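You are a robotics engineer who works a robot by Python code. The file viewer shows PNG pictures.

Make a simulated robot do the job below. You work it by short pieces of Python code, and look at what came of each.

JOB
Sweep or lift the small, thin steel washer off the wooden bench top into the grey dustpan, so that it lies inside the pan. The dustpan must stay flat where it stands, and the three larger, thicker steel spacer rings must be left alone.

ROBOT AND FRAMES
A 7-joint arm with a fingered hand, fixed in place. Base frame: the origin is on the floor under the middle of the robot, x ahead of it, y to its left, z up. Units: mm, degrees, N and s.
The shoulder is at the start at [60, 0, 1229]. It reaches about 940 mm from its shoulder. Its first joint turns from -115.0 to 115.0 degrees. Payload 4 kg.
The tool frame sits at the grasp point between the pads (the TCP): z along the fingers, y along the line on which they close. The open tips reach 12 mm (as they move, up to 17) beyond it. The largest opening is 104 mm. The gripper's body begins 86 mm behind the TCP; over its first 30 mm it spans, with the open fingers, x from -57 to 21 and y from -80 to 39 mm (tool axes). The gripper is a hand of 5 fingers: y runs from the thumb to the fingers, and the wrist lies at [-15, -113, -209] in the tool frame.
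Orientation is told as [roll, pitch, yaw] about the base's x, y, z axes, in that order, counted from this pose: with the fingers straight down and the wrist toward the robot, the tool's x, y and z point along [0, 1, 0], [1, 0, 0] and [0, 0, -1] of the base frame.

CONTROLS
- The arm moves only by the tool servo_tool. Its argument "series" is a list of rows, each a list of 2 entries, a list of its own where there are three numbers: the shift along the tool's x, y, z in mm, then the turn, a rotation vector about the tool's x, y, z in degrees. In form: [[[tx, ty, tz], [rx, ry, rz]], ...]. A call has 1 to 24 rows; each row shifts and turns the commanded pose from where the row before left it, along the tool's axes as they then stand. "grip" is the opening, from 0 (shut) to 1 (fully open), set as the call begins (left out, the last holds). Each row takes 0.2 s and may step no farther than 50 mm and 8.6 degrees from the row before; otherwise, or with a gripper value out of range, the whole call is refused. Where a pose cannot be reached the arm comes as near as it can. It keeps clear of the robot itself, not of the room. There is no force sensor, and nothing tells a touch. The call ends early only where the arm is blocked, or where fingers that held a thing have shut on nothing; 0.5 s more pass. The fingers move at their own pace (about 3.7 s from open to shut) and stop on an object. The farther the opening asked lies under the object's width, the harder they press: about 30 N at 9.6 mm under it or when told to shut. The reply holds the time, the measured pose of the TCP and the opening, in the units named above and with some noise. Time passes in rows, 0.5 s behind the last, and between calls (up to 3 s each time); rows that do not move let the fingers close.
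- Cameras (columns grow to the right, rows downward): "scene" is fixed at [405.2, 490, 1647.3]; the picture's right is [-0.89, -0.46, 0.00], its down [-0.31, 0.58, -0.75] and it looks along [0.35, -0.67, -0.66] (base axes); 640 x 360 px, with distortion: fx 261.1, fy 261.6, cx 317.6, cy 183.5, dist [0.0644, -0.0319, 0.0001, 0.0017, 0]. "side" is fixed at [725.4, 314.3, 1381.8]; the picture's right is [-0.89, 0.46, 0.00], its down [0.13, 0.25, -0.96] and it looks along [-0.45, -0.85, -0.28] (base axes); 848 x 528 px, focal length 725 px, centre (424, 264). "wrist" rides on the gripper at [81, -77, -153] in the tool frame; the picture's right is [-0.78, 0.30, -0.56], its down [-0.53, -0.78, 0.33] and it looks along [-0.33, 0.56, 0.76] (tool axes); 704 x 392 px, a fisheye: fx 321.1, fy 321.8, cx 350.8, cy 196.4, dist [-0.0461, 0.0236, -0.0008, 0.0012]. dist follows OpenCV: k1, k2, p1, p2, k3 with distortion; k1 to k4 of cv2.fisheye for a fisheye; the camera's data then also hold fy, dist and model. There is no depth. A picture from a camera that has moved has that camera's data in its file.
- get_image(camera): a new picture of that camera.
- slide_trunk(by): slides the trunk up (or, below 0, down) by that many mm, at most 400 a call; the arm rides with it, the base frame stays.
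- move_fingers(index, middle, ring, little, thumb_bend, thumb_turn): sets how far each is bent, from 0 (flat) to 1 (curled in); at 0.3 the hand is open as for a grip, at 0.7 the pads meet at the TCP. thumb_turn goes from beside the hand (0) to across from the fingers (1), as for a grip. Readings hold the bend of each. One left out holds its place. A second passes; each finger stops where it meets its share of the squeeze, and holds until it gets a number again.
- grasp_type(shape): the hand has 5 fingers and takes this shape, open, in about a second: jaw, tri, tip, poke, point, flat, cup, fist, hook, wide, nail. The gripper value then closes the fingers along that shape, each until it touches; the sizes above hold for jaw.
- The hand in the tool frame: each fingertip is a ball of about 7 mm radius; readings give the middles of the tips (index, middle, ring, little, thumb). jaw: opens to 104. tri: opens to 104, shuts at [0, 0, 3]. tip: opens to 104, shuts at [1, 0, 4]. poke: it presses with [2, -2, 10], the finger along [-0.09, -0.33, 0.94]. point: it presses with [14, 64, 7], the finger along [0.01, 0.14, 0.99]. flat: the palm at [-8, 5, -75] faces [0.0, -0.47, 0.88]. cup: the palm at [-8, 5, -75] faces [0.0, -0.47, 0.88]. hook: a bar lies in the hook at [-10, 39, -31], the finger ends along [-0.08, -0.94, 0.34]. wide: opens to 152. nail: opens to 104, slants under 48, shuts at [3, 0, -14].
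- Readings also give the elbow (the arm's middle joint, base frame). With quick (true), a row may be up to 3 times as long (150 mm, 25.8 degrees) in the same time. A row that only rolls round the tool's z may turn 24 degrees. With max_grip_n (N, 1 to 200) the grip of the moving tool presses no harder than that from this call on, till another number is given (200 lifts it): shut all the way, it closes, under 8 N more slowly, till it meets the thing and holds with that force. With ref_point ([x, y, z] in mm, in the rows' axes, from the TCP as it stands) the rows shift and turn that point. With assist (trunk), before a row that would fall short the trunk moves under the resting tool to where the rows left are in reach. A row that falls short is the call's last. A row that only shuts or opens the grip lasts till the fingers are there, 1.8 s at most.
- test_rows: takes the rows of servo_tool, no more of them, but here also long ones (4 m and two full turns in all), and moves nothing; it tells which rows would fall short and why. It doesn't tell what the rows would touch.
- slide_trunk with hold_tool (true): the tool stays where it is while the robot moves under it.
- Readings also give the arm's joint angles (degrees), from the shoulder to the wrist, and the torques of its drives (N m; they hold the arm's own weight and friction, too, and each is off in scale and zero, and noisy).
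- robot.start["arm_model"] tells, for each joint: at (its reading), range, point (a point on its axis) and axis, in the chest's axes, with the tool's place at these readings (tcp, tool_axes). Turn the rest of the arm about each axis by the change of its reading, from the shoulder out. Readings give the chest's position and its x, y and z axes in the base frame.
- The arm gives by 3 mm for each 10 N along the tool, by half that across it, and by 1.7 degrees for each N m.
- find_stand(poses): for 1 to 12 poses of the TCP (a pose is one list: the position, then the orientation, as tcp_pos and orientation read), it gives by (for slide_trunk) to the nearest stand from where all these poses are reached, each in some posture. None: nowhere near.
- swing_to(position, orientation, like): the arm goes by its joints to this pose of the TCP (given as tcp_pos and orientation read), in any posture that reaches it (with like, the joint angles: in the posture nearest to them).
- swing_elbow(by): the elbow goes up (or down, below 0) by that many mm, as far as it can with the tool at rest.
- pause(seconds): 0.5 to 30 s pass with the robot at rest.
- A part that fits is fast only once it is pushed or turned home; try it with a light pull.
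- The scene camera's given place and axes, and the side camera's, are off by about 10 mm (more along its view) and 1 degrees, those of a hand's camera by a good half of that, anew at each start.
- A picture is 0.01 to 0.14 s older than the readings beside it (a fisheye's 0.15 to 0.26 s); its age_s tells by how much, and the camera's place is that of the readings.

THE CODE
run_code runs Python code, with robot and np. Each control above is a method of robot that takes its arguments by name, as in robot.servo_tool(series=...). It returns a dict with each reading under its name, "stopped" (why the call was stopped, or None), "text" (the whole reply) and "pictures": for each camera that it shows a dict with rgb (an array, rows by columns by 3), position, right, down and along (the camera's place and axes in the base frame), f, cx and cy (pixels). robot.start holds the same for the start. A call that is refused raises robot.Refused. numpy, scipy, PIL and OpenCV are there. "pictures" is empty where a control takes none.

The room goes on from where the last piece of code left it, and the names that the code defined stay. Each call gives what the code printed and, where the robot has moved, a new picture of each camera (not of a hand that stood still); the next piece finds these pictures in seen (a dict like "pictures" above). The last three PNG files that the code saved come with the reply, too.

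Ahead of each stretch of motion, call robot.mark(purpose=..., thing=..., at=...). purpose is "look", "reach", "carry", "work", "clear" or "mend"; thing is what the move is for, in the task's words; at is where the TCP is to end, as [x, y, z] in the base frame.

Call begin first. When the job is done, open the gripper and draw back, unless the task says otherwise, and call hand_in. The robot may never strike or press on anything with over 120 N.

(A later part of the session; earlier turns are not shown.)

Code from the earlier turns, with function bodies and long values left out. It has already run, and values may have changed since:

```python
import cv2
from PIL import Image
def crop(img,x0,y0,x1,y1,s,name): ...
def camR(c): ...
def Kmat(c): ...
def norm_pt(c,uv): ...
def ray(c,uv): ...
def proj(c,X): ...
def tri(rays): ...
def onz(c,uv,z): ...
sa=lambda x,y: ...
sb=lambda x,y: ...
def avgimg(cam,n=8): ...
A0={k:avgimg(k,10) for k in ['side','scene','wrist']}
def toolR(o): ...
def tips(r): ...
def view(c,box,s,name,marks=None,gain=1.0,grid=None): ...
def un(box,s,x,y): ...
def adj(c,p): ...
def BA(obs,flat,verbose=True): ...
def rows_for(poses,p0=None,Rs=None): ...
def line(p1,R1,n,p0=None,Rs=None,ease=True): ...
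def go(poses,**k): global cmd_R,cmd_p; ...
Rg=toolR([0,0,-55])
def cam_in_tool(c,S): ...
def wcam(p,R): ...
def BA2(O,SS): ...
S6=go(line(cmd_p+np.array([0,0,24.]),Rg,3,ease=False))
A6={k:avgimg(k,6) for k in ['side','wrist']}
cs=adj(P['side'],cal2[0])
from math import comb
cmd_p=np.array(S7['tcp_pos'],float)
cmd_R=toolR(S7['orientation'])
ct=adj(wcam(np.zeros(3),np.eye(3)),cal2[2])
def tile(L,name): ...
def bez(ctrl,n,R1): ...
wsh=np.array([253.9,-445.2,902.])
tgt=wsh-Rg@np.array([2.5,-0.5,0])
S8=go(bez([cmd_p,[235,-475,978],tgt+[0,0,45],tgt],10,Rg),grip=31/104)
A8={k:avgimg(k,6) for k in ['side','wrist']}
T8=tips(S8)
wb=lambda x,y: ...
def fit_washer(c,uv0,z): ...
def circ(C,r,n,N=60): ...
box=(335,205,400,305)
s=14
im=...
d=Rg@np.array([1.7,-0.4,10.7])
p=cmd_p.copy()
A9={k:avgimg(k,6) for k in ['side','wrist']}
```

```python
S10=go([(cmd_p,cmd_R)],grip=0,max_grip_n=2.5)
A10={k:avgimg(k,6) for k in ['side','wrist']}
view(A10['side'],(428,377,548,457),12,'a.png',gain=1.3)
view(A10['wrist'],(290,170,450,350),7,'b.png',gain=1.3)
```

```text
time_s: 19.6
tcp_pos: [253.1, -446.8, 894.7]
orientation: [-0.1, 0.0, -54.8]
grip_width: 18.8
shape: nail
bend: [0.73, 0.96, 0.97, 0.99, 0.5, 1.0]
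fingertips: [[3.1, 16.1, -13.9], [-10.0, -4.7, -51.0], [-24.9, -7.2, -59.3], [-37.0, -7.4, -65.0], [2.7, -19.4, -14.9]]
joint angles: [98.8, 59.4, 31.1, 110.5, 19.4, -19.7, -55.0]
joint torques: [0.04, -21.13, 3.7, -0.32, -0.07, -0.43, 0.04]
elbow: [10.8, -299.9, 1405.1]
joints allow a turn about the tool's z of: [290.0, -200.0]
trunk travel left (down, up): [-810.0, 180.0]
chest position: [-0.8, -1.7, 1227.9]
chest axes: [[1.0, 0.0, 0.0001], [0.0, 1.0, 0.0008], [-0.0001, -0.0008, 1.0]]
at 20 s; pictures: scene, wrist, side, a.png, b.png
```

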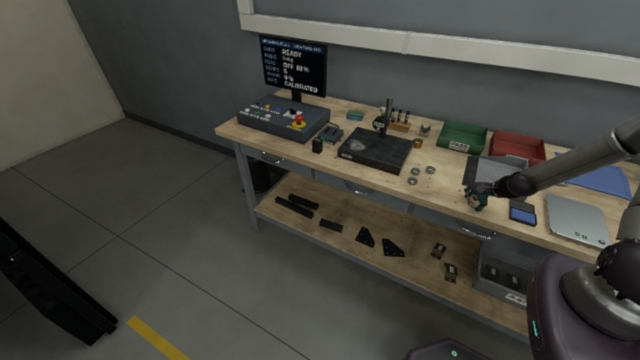

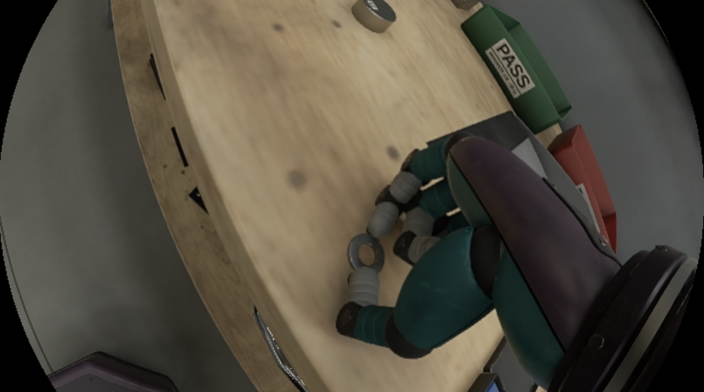

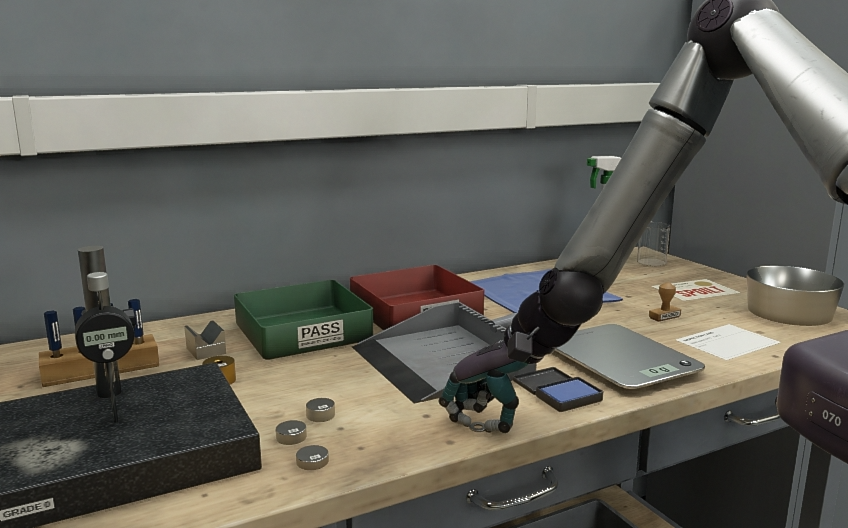

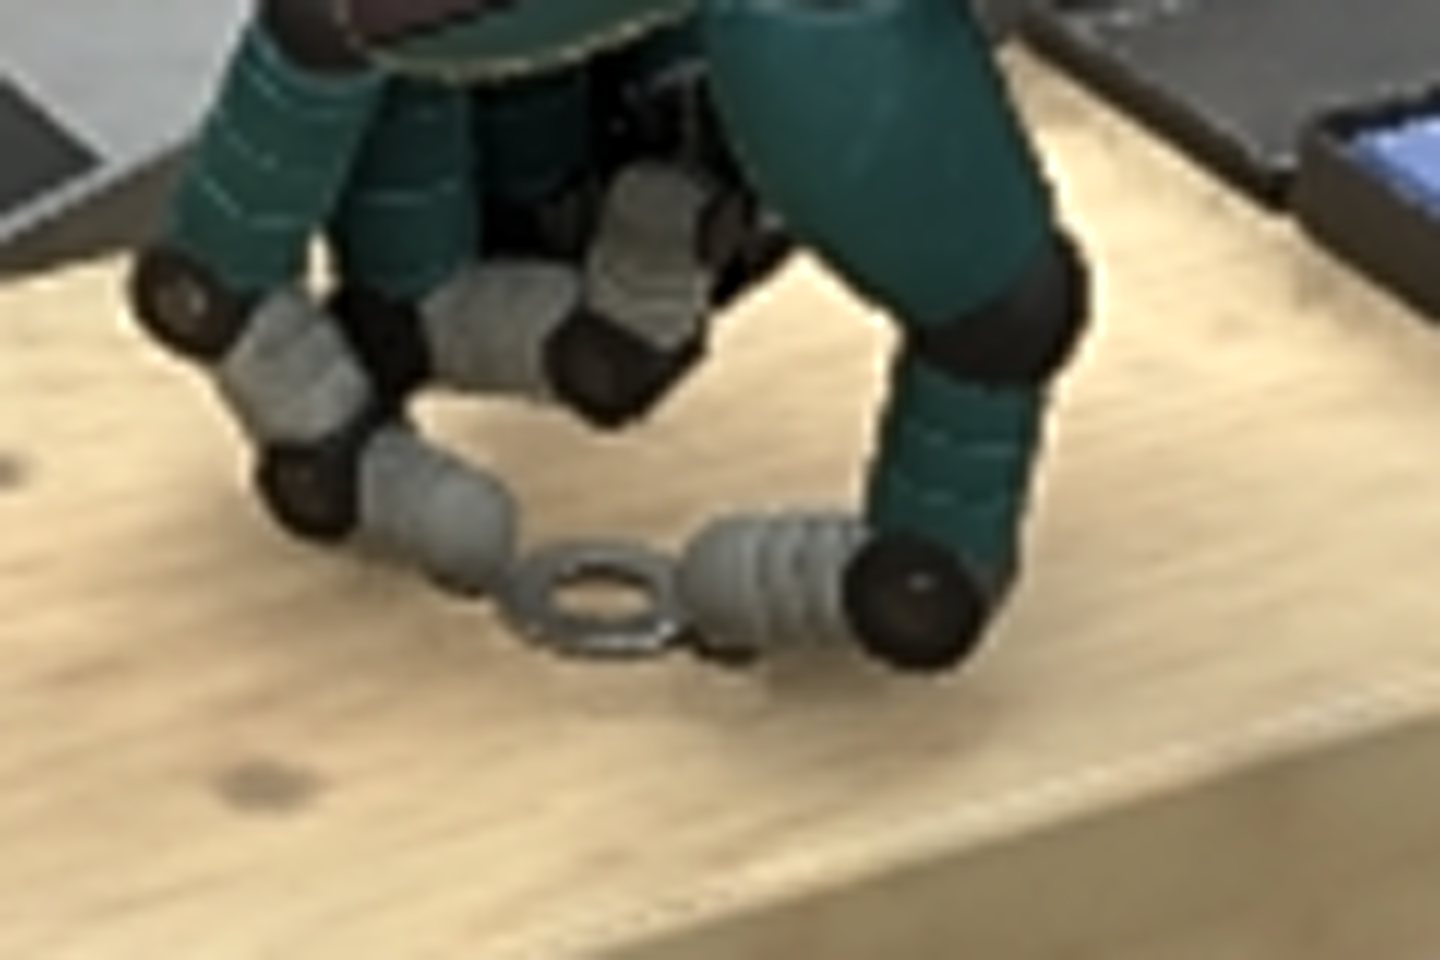

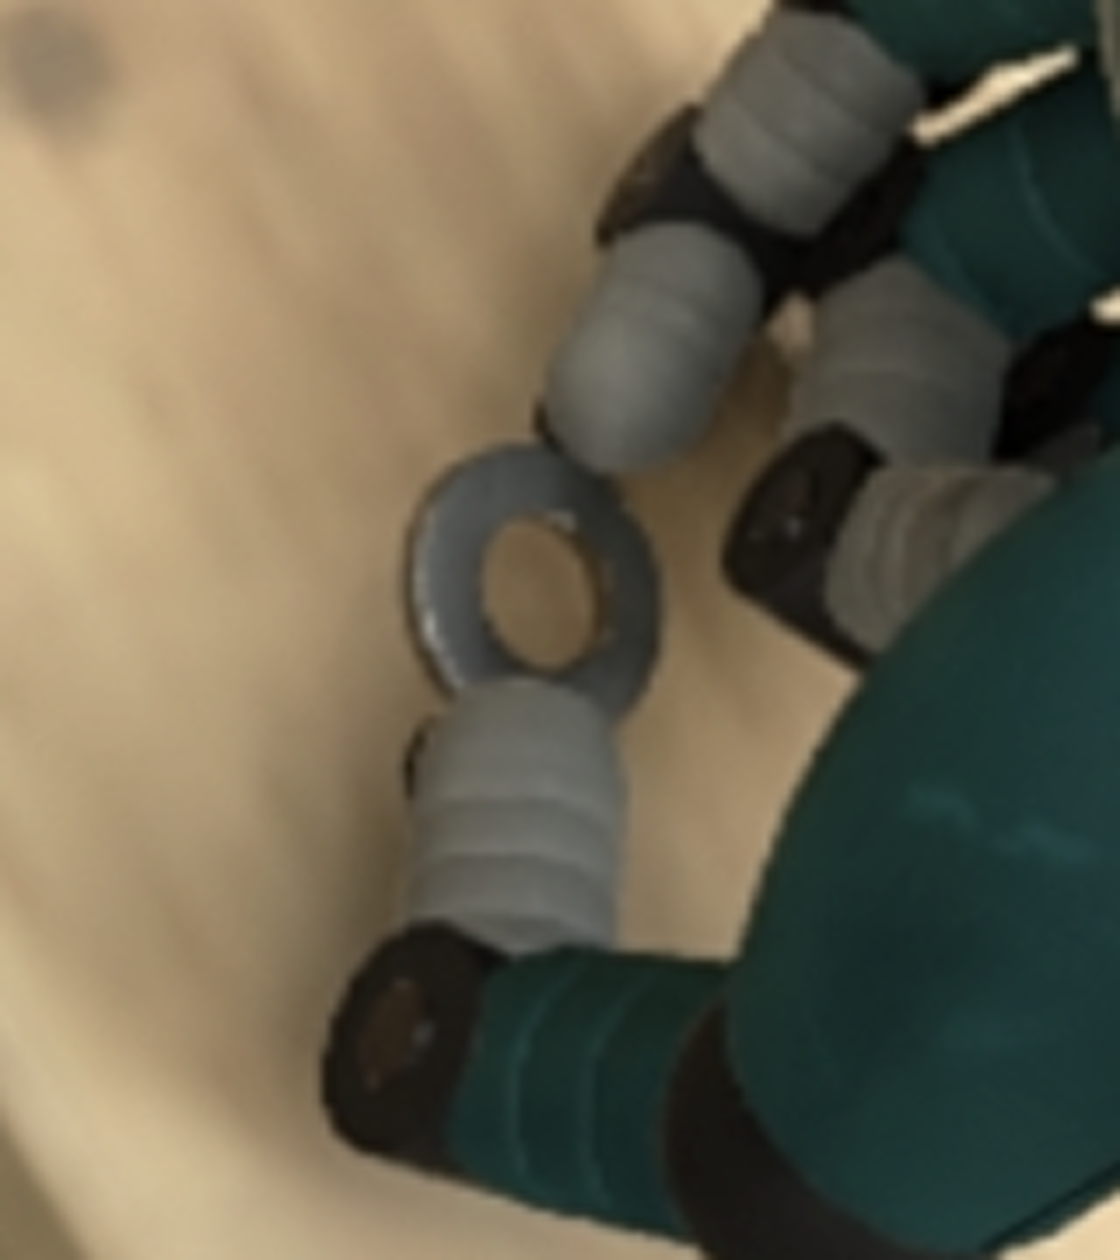

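```python
print(cmd_p)
x0,y0=cmd_p[:2]
wp=[(x0,y0,899.5),(x0,y0-4,908),(254,-471,919),(254,-507,929),(252,-550,933),(243,-593,933),(224,-629,926),(202,-652,915),(188,-663,906),(184,-666,902.5)]
robot.mark(purpose='carry',thing='small thin steel washer',at=list(wp[-1]))
S11=go([(np.array(p,float),Rg) for p in wp])
A11={k:avgimg(k,6) for k in ['side','wrist']}
view(A11['side'],(340,280,560,440),7,'a.png',gain=1.3); view(A11['wrist'],(0,0,704,392),2.5,'b.png',gain=1.3)
```

```text
[ 253.30203601 -445.74077635  891.3       ]
time_s: 22.0
tcp_pos: [182.7, -665.3, 901.8]
orientation: [0.0, 0.2, -54.7]
grip_width: 17.9
shape: nail
bend: [0.72, 0.96, 0.98, 0.99, 0.5, 1.0]
fingertips: [[2.6, 16.1, -13.0], [-8.7, -4.1, -51.8], [-24.7, -6.5, -59.7], [-37.0, -7.4, -65.0], [1.7, -18.1, -15.3]]
joint angles: [94.5, 70.5, 16.8, 64.0, 20.7, 17.3, -56.6]
joint torques: [-0.55, -32.62, 3.47, -4.06, 0.32, -0.93, -0.03]
elbow: [34.2, -329.2, 1345.2]
joints allow a turn about the tool's z of: [120.0, -50.0]
trunk travel left (down, up): [-810.0, 180.0]
chest position: [-1.0, -2.5, 1228.4]
chest axes: [[1.0, 0.0, 0.0], [0.0, 1.0, 0.0017], [0.0, -0.0017, 1.0]]
at 22 s; pictures: scene, wrist, side, a.png, b.png
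```

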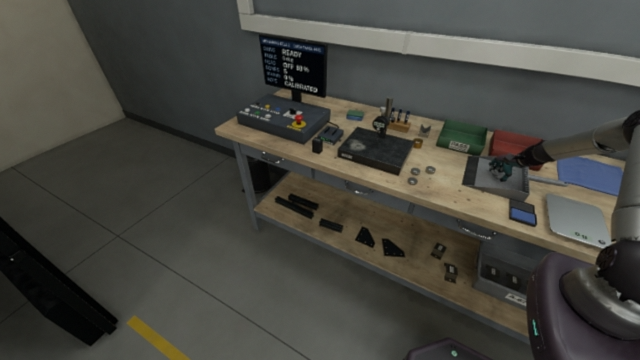

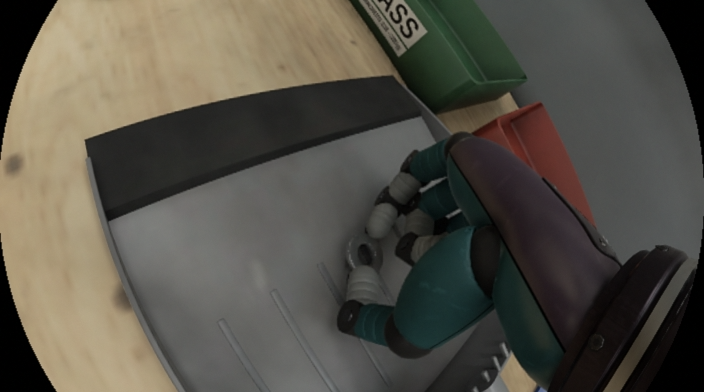

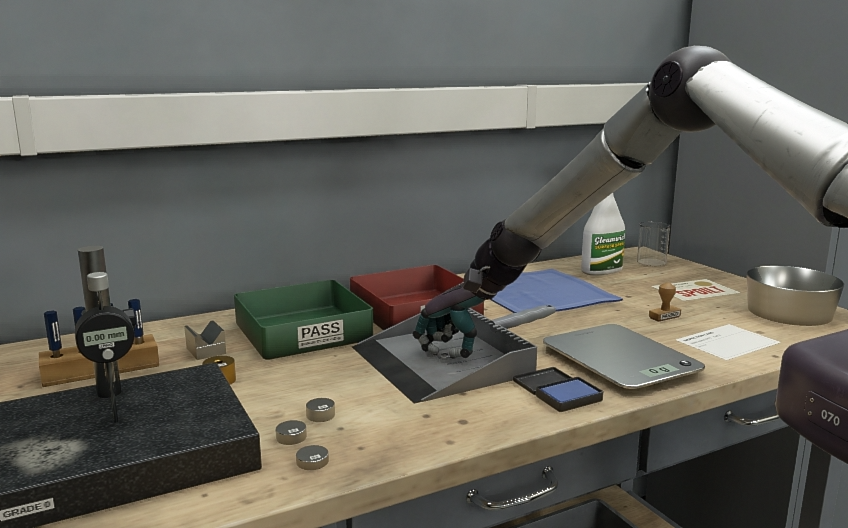

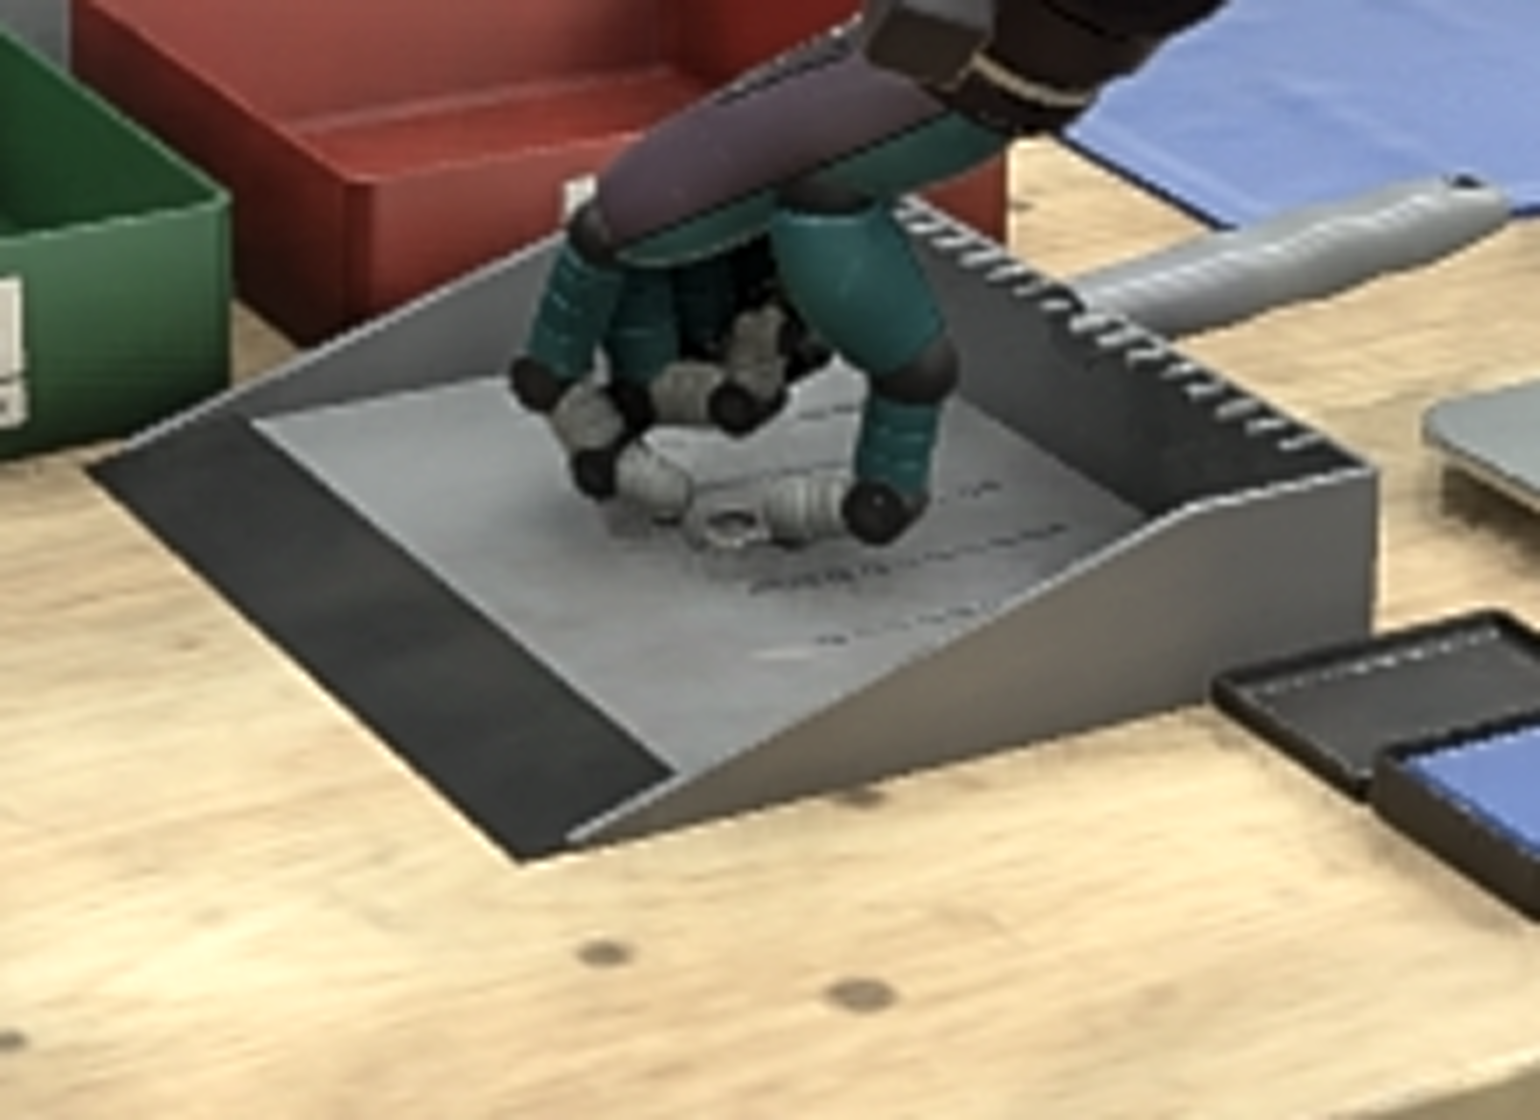

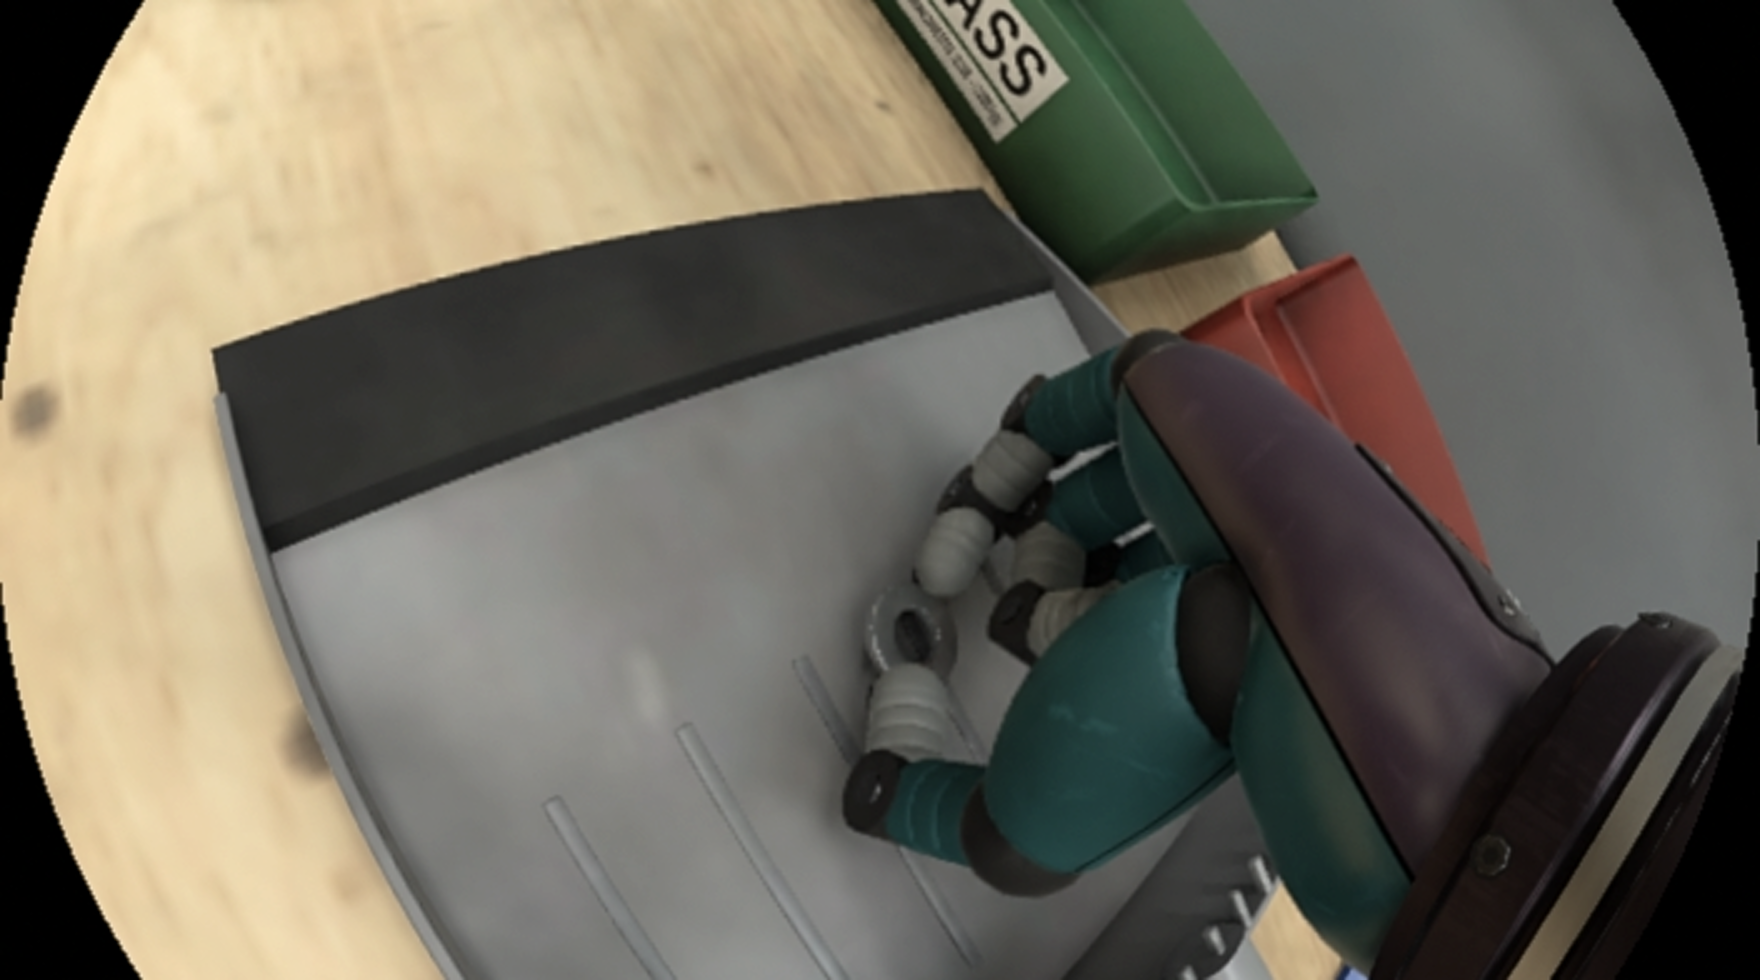

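```python
robot.mark(purpose='carry',thing='small thin steel washer',at=[183,-665.5,898])
S12=go([(cmd_p+np.array([0,0,-4.]),Rg)])
robot.mark(purpose='clear',thing='small thin steel washer',at=[183,-665.5,898])
S13=go([(cmd_p,Rg)],grip=34/104)
A13={k:avgimg(k,6) for k in ['side','wrist']}
view(A13['side'],(390,310,510,390),12,'a.png',gain=1.5); view(A13['wrist'],(290,170,450,350),7,'b.png',gain=1.8)
```

```text
time_s: 22.7
tcp_pos: [183.3, -665.6, 898.9]
orientation: [-0.1, 0.1, -54.8]
grip_width: 17.9
shape: nail
bend: [0.73, 0.96, 0.98, 0.99, 0.5, 1.0]
fingertips: [[2.6, 16.1, -13.0], [-8.7, -4.1, -51.8], [-24.7, -6.5, -59.7], [-37.0, -7.4, -65.0], [1.7, -18.1, -15.3]]
joint angles: [94.6, 71.0, 16.9, 63.8, 20.7, 16.9, -56.8]
joint torques: [-0.08, -32.21, 4.02, -3.4, 0.39, -0.94, 0.09]
elbow: [35.8, -330.4, 1341.8]
joints allow a turn about the tool's z of: [120.0, -50.0]
trunk travel left (down, up): [-810.0, 180.0]
chest position: [-1.0, -2.5, 1228.4]
chest axes: [[1.0, 0.0, 0.0], [0.0, 1.0, 0.0017], [0.0, -0.0017, 1.0]]
time_s: 24.1
tcp_pos: [183.2, -665.6, 898.8]
orientation: [-0.1, 0.1, -54.8]
grip_width: 34.5
shape: nail
bend: [0.68, 0.93, 0.95, 0.97, 0.48, 1.0]
fingertips: [[1.6, 25.4, -13.5], [-8.9, -4.1, -46.9], [-25.5, -6.9, -54.6], [-36.5, -7.2, -63.1], [0.9, -25.8, -14.4]]
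joint angles: [94.6, 71.0, 17.0, 63.9, 20.7, 16.9, -56.8]
joint torques: [-0.82, -32.47, 3.19, -3.84, 0.28, -0.79, 0.08]
elbow: [35.8, -330.4, 1341.8]
joints allow a turn about the tool's z of: [120.0, -50.0]
trunk travel left (down, up): [-810.0, 180.0]
chest position: [-1.0, -2.5, 1228.4]
chest axes: [[1.0, 0.0, 0.0], [0.0, 1.0, 0.0017], [0.0, -0.0017, 1.0]]
at 24 s; pictures: scene, wrist, side, a.png, b.png
```

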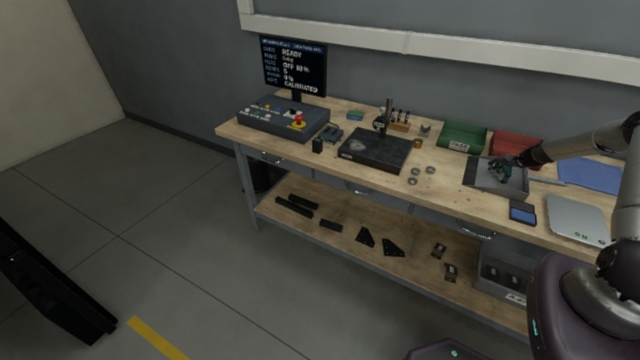

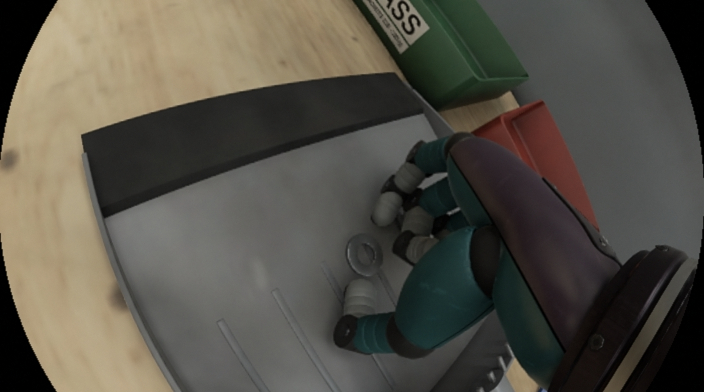

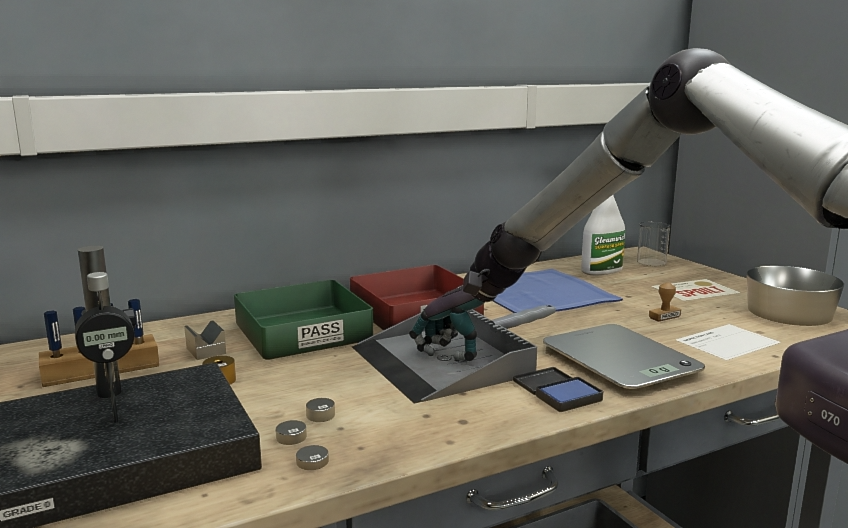

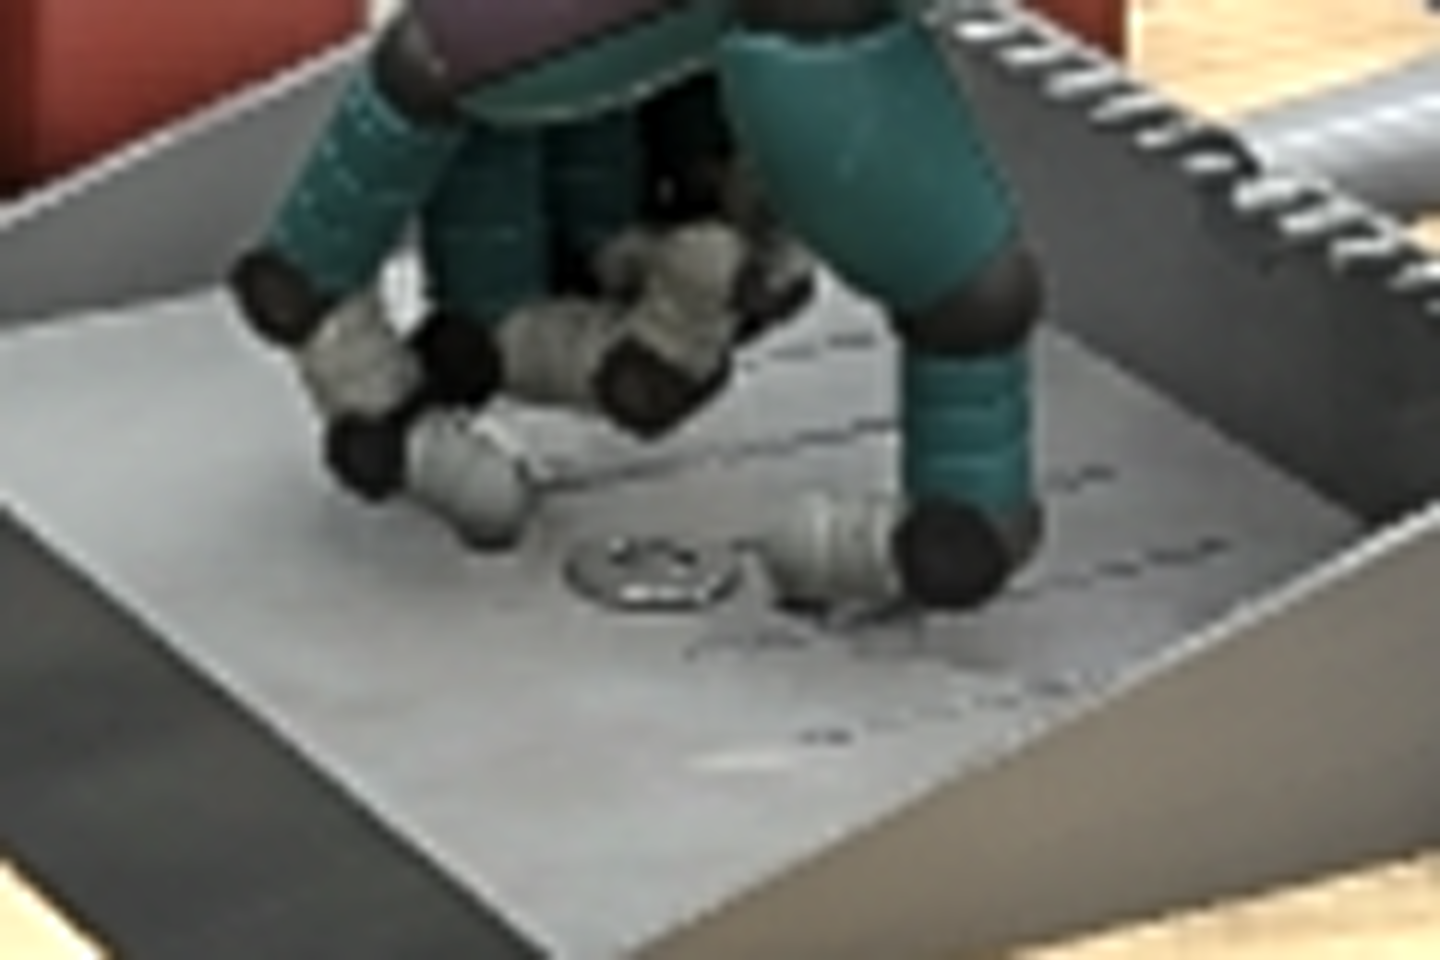

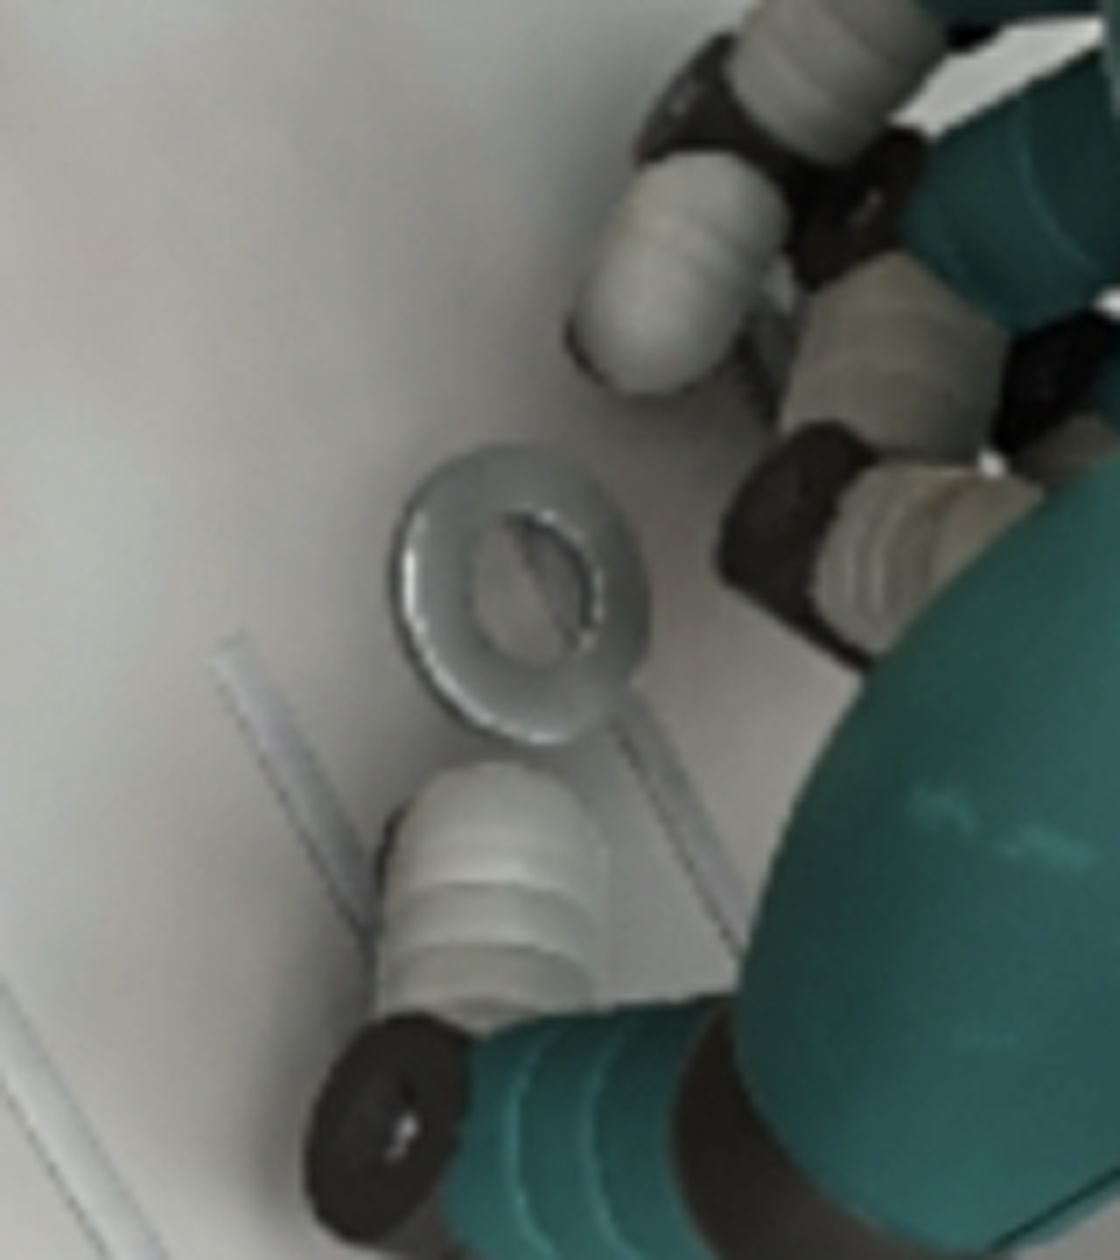

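```python
p=cmd_p.copy()
wp=[p+np.array(d,float) for d in [(0,0,12),(0,1,36),(0,7,68),(0,20,100),(0,40,128),(0,62,148),(0,79,158),(0,86,161)]]
robot.mark(purpose='clear',thing='grey dustpan',at=wp[-1].round(1).tolist())
S14=go([(q,Rg) for q in wp],grip=0.8)
A14={k:avgimg(k,8) for k in ['side','wrist','scene']}
box=(260,270,620,480)
ims=[cv2.resize(A['side']['rgb'][box[1]:box[3],box[0]:box[2]],None,fx=4,fy=4,interpolation=cv2.INTER_CUBIC) for A in(A0,A14)]
Image.fromarray(np.vstack(ims)).save('a.png')
Image.fromarray(np.clip(cv2.absdiff(A0['side']['rgb'],A14['side']['rgb'])*3.,0,255).astype(np.uint8)).save('b.png')
print('washer',onz(cs,un((390,310),12,651,568),905))
```

```text
time_s: 26.3
tcp_pos: [184.6, -579.5, 1058.8]
orientation: [-0.1, 0.1, -54.8]
grip_width: 85.8
shape: nail
bend: [0.37, 0.93, 0.95, 0.96, 0.37, 0.98]
fingertips: [[0.4, 49.2, 4.5], [-8.9, -4.1, -46.9], [-25.5, -6.9, -54.6], [-36.2, -8.4, -62.0], [-0.2, -50.1, 2.8]]
joint angles: [95.5, 41.9, 15.7, 89.1, 24.7, 19.6, -53.0]
joint torques: [-0.96, -26.36, 2.61, -3.87, 0.35, -0.71, 0.18]
elbow: [38.1, -232.3, 1491.1]
joints allow a turn about the tool's z of: [170.0, -110.0]
trunk travel left (down, up): [-810.0, 180.0]
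chest position: [-0.9, -2.0, 1228.6]
chest axes: [[1.0, 0.0, -0.0001], [0.0, 1.0, 0.0013], [0.0001, -0.0013, 1.0]]
washer [ 182.92162158 -668.34254826  905.        ]
at 26 s; pictures: scene, wrist, side, a.png, b.png
```

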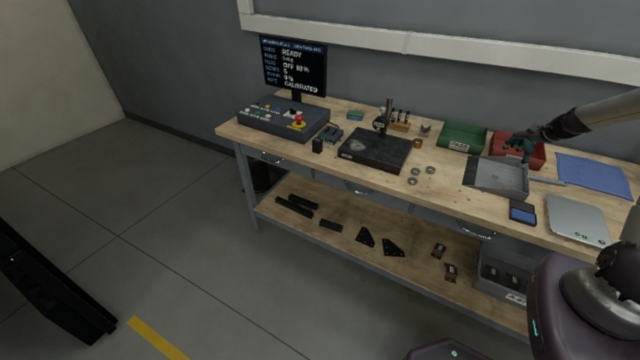

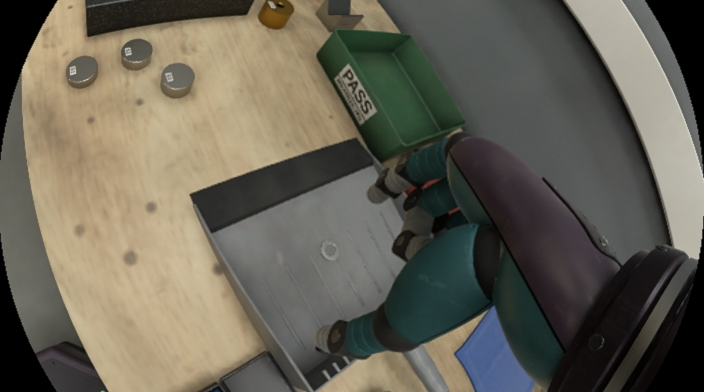

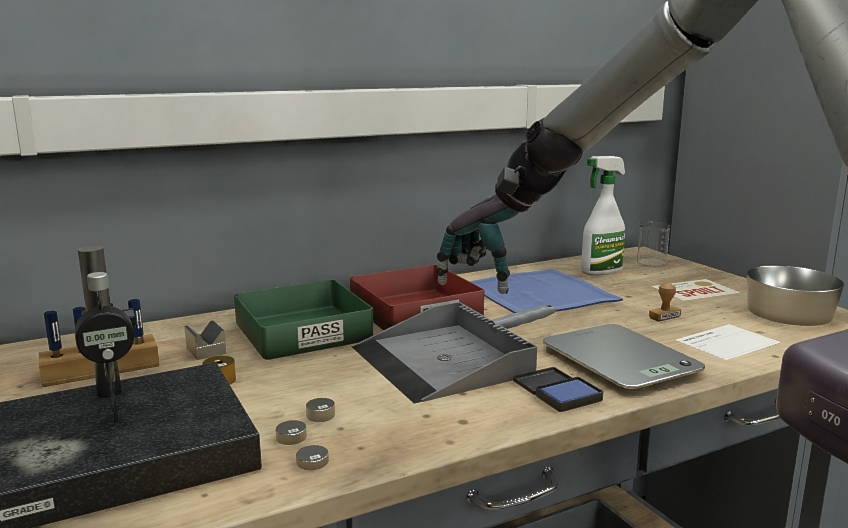

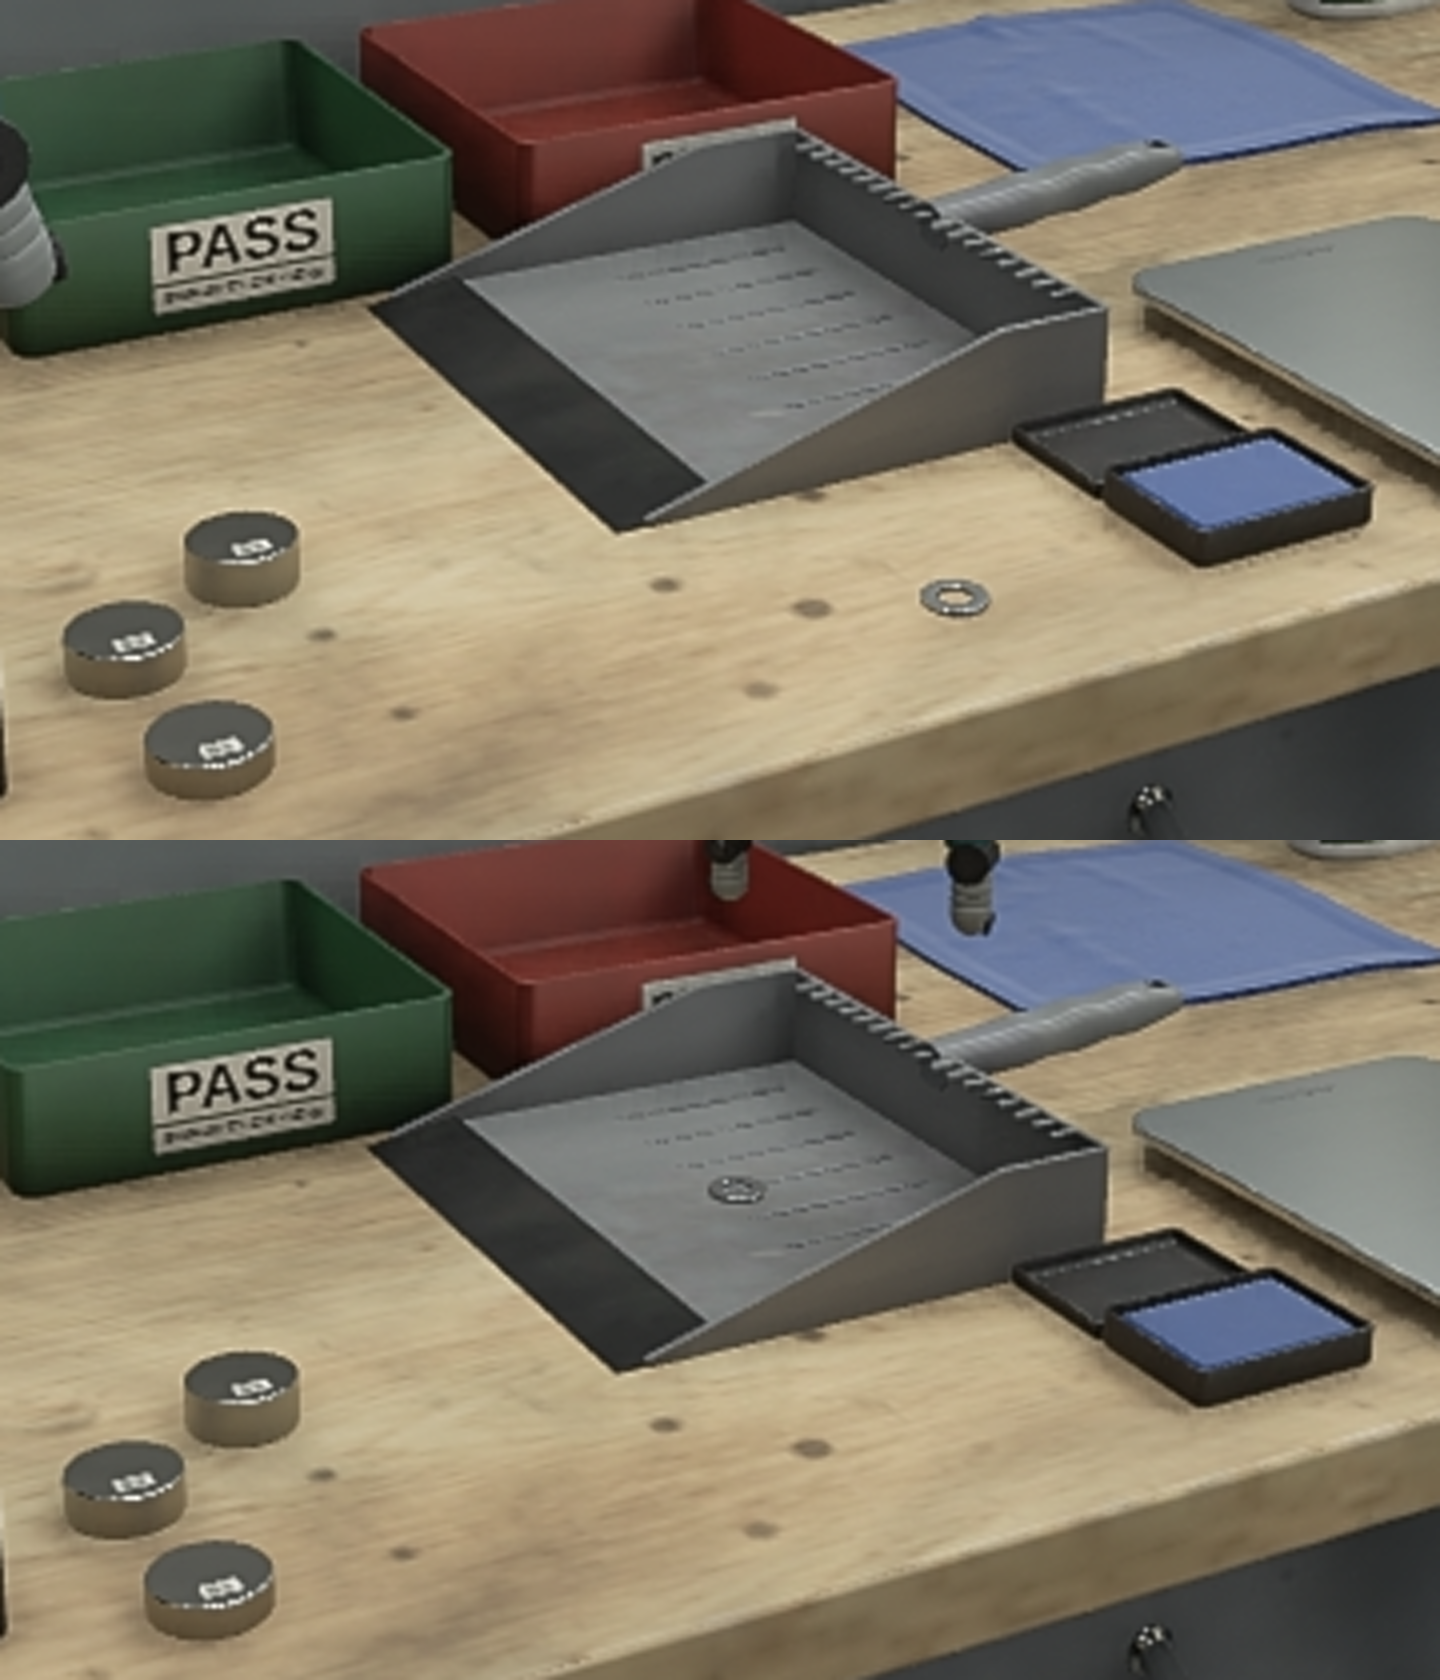

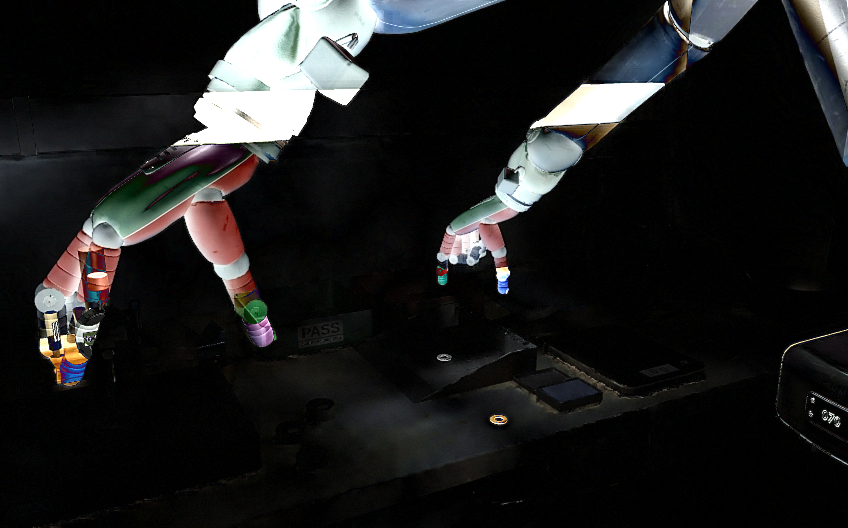

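Request:
hand_in()

```text
Handed in.
```

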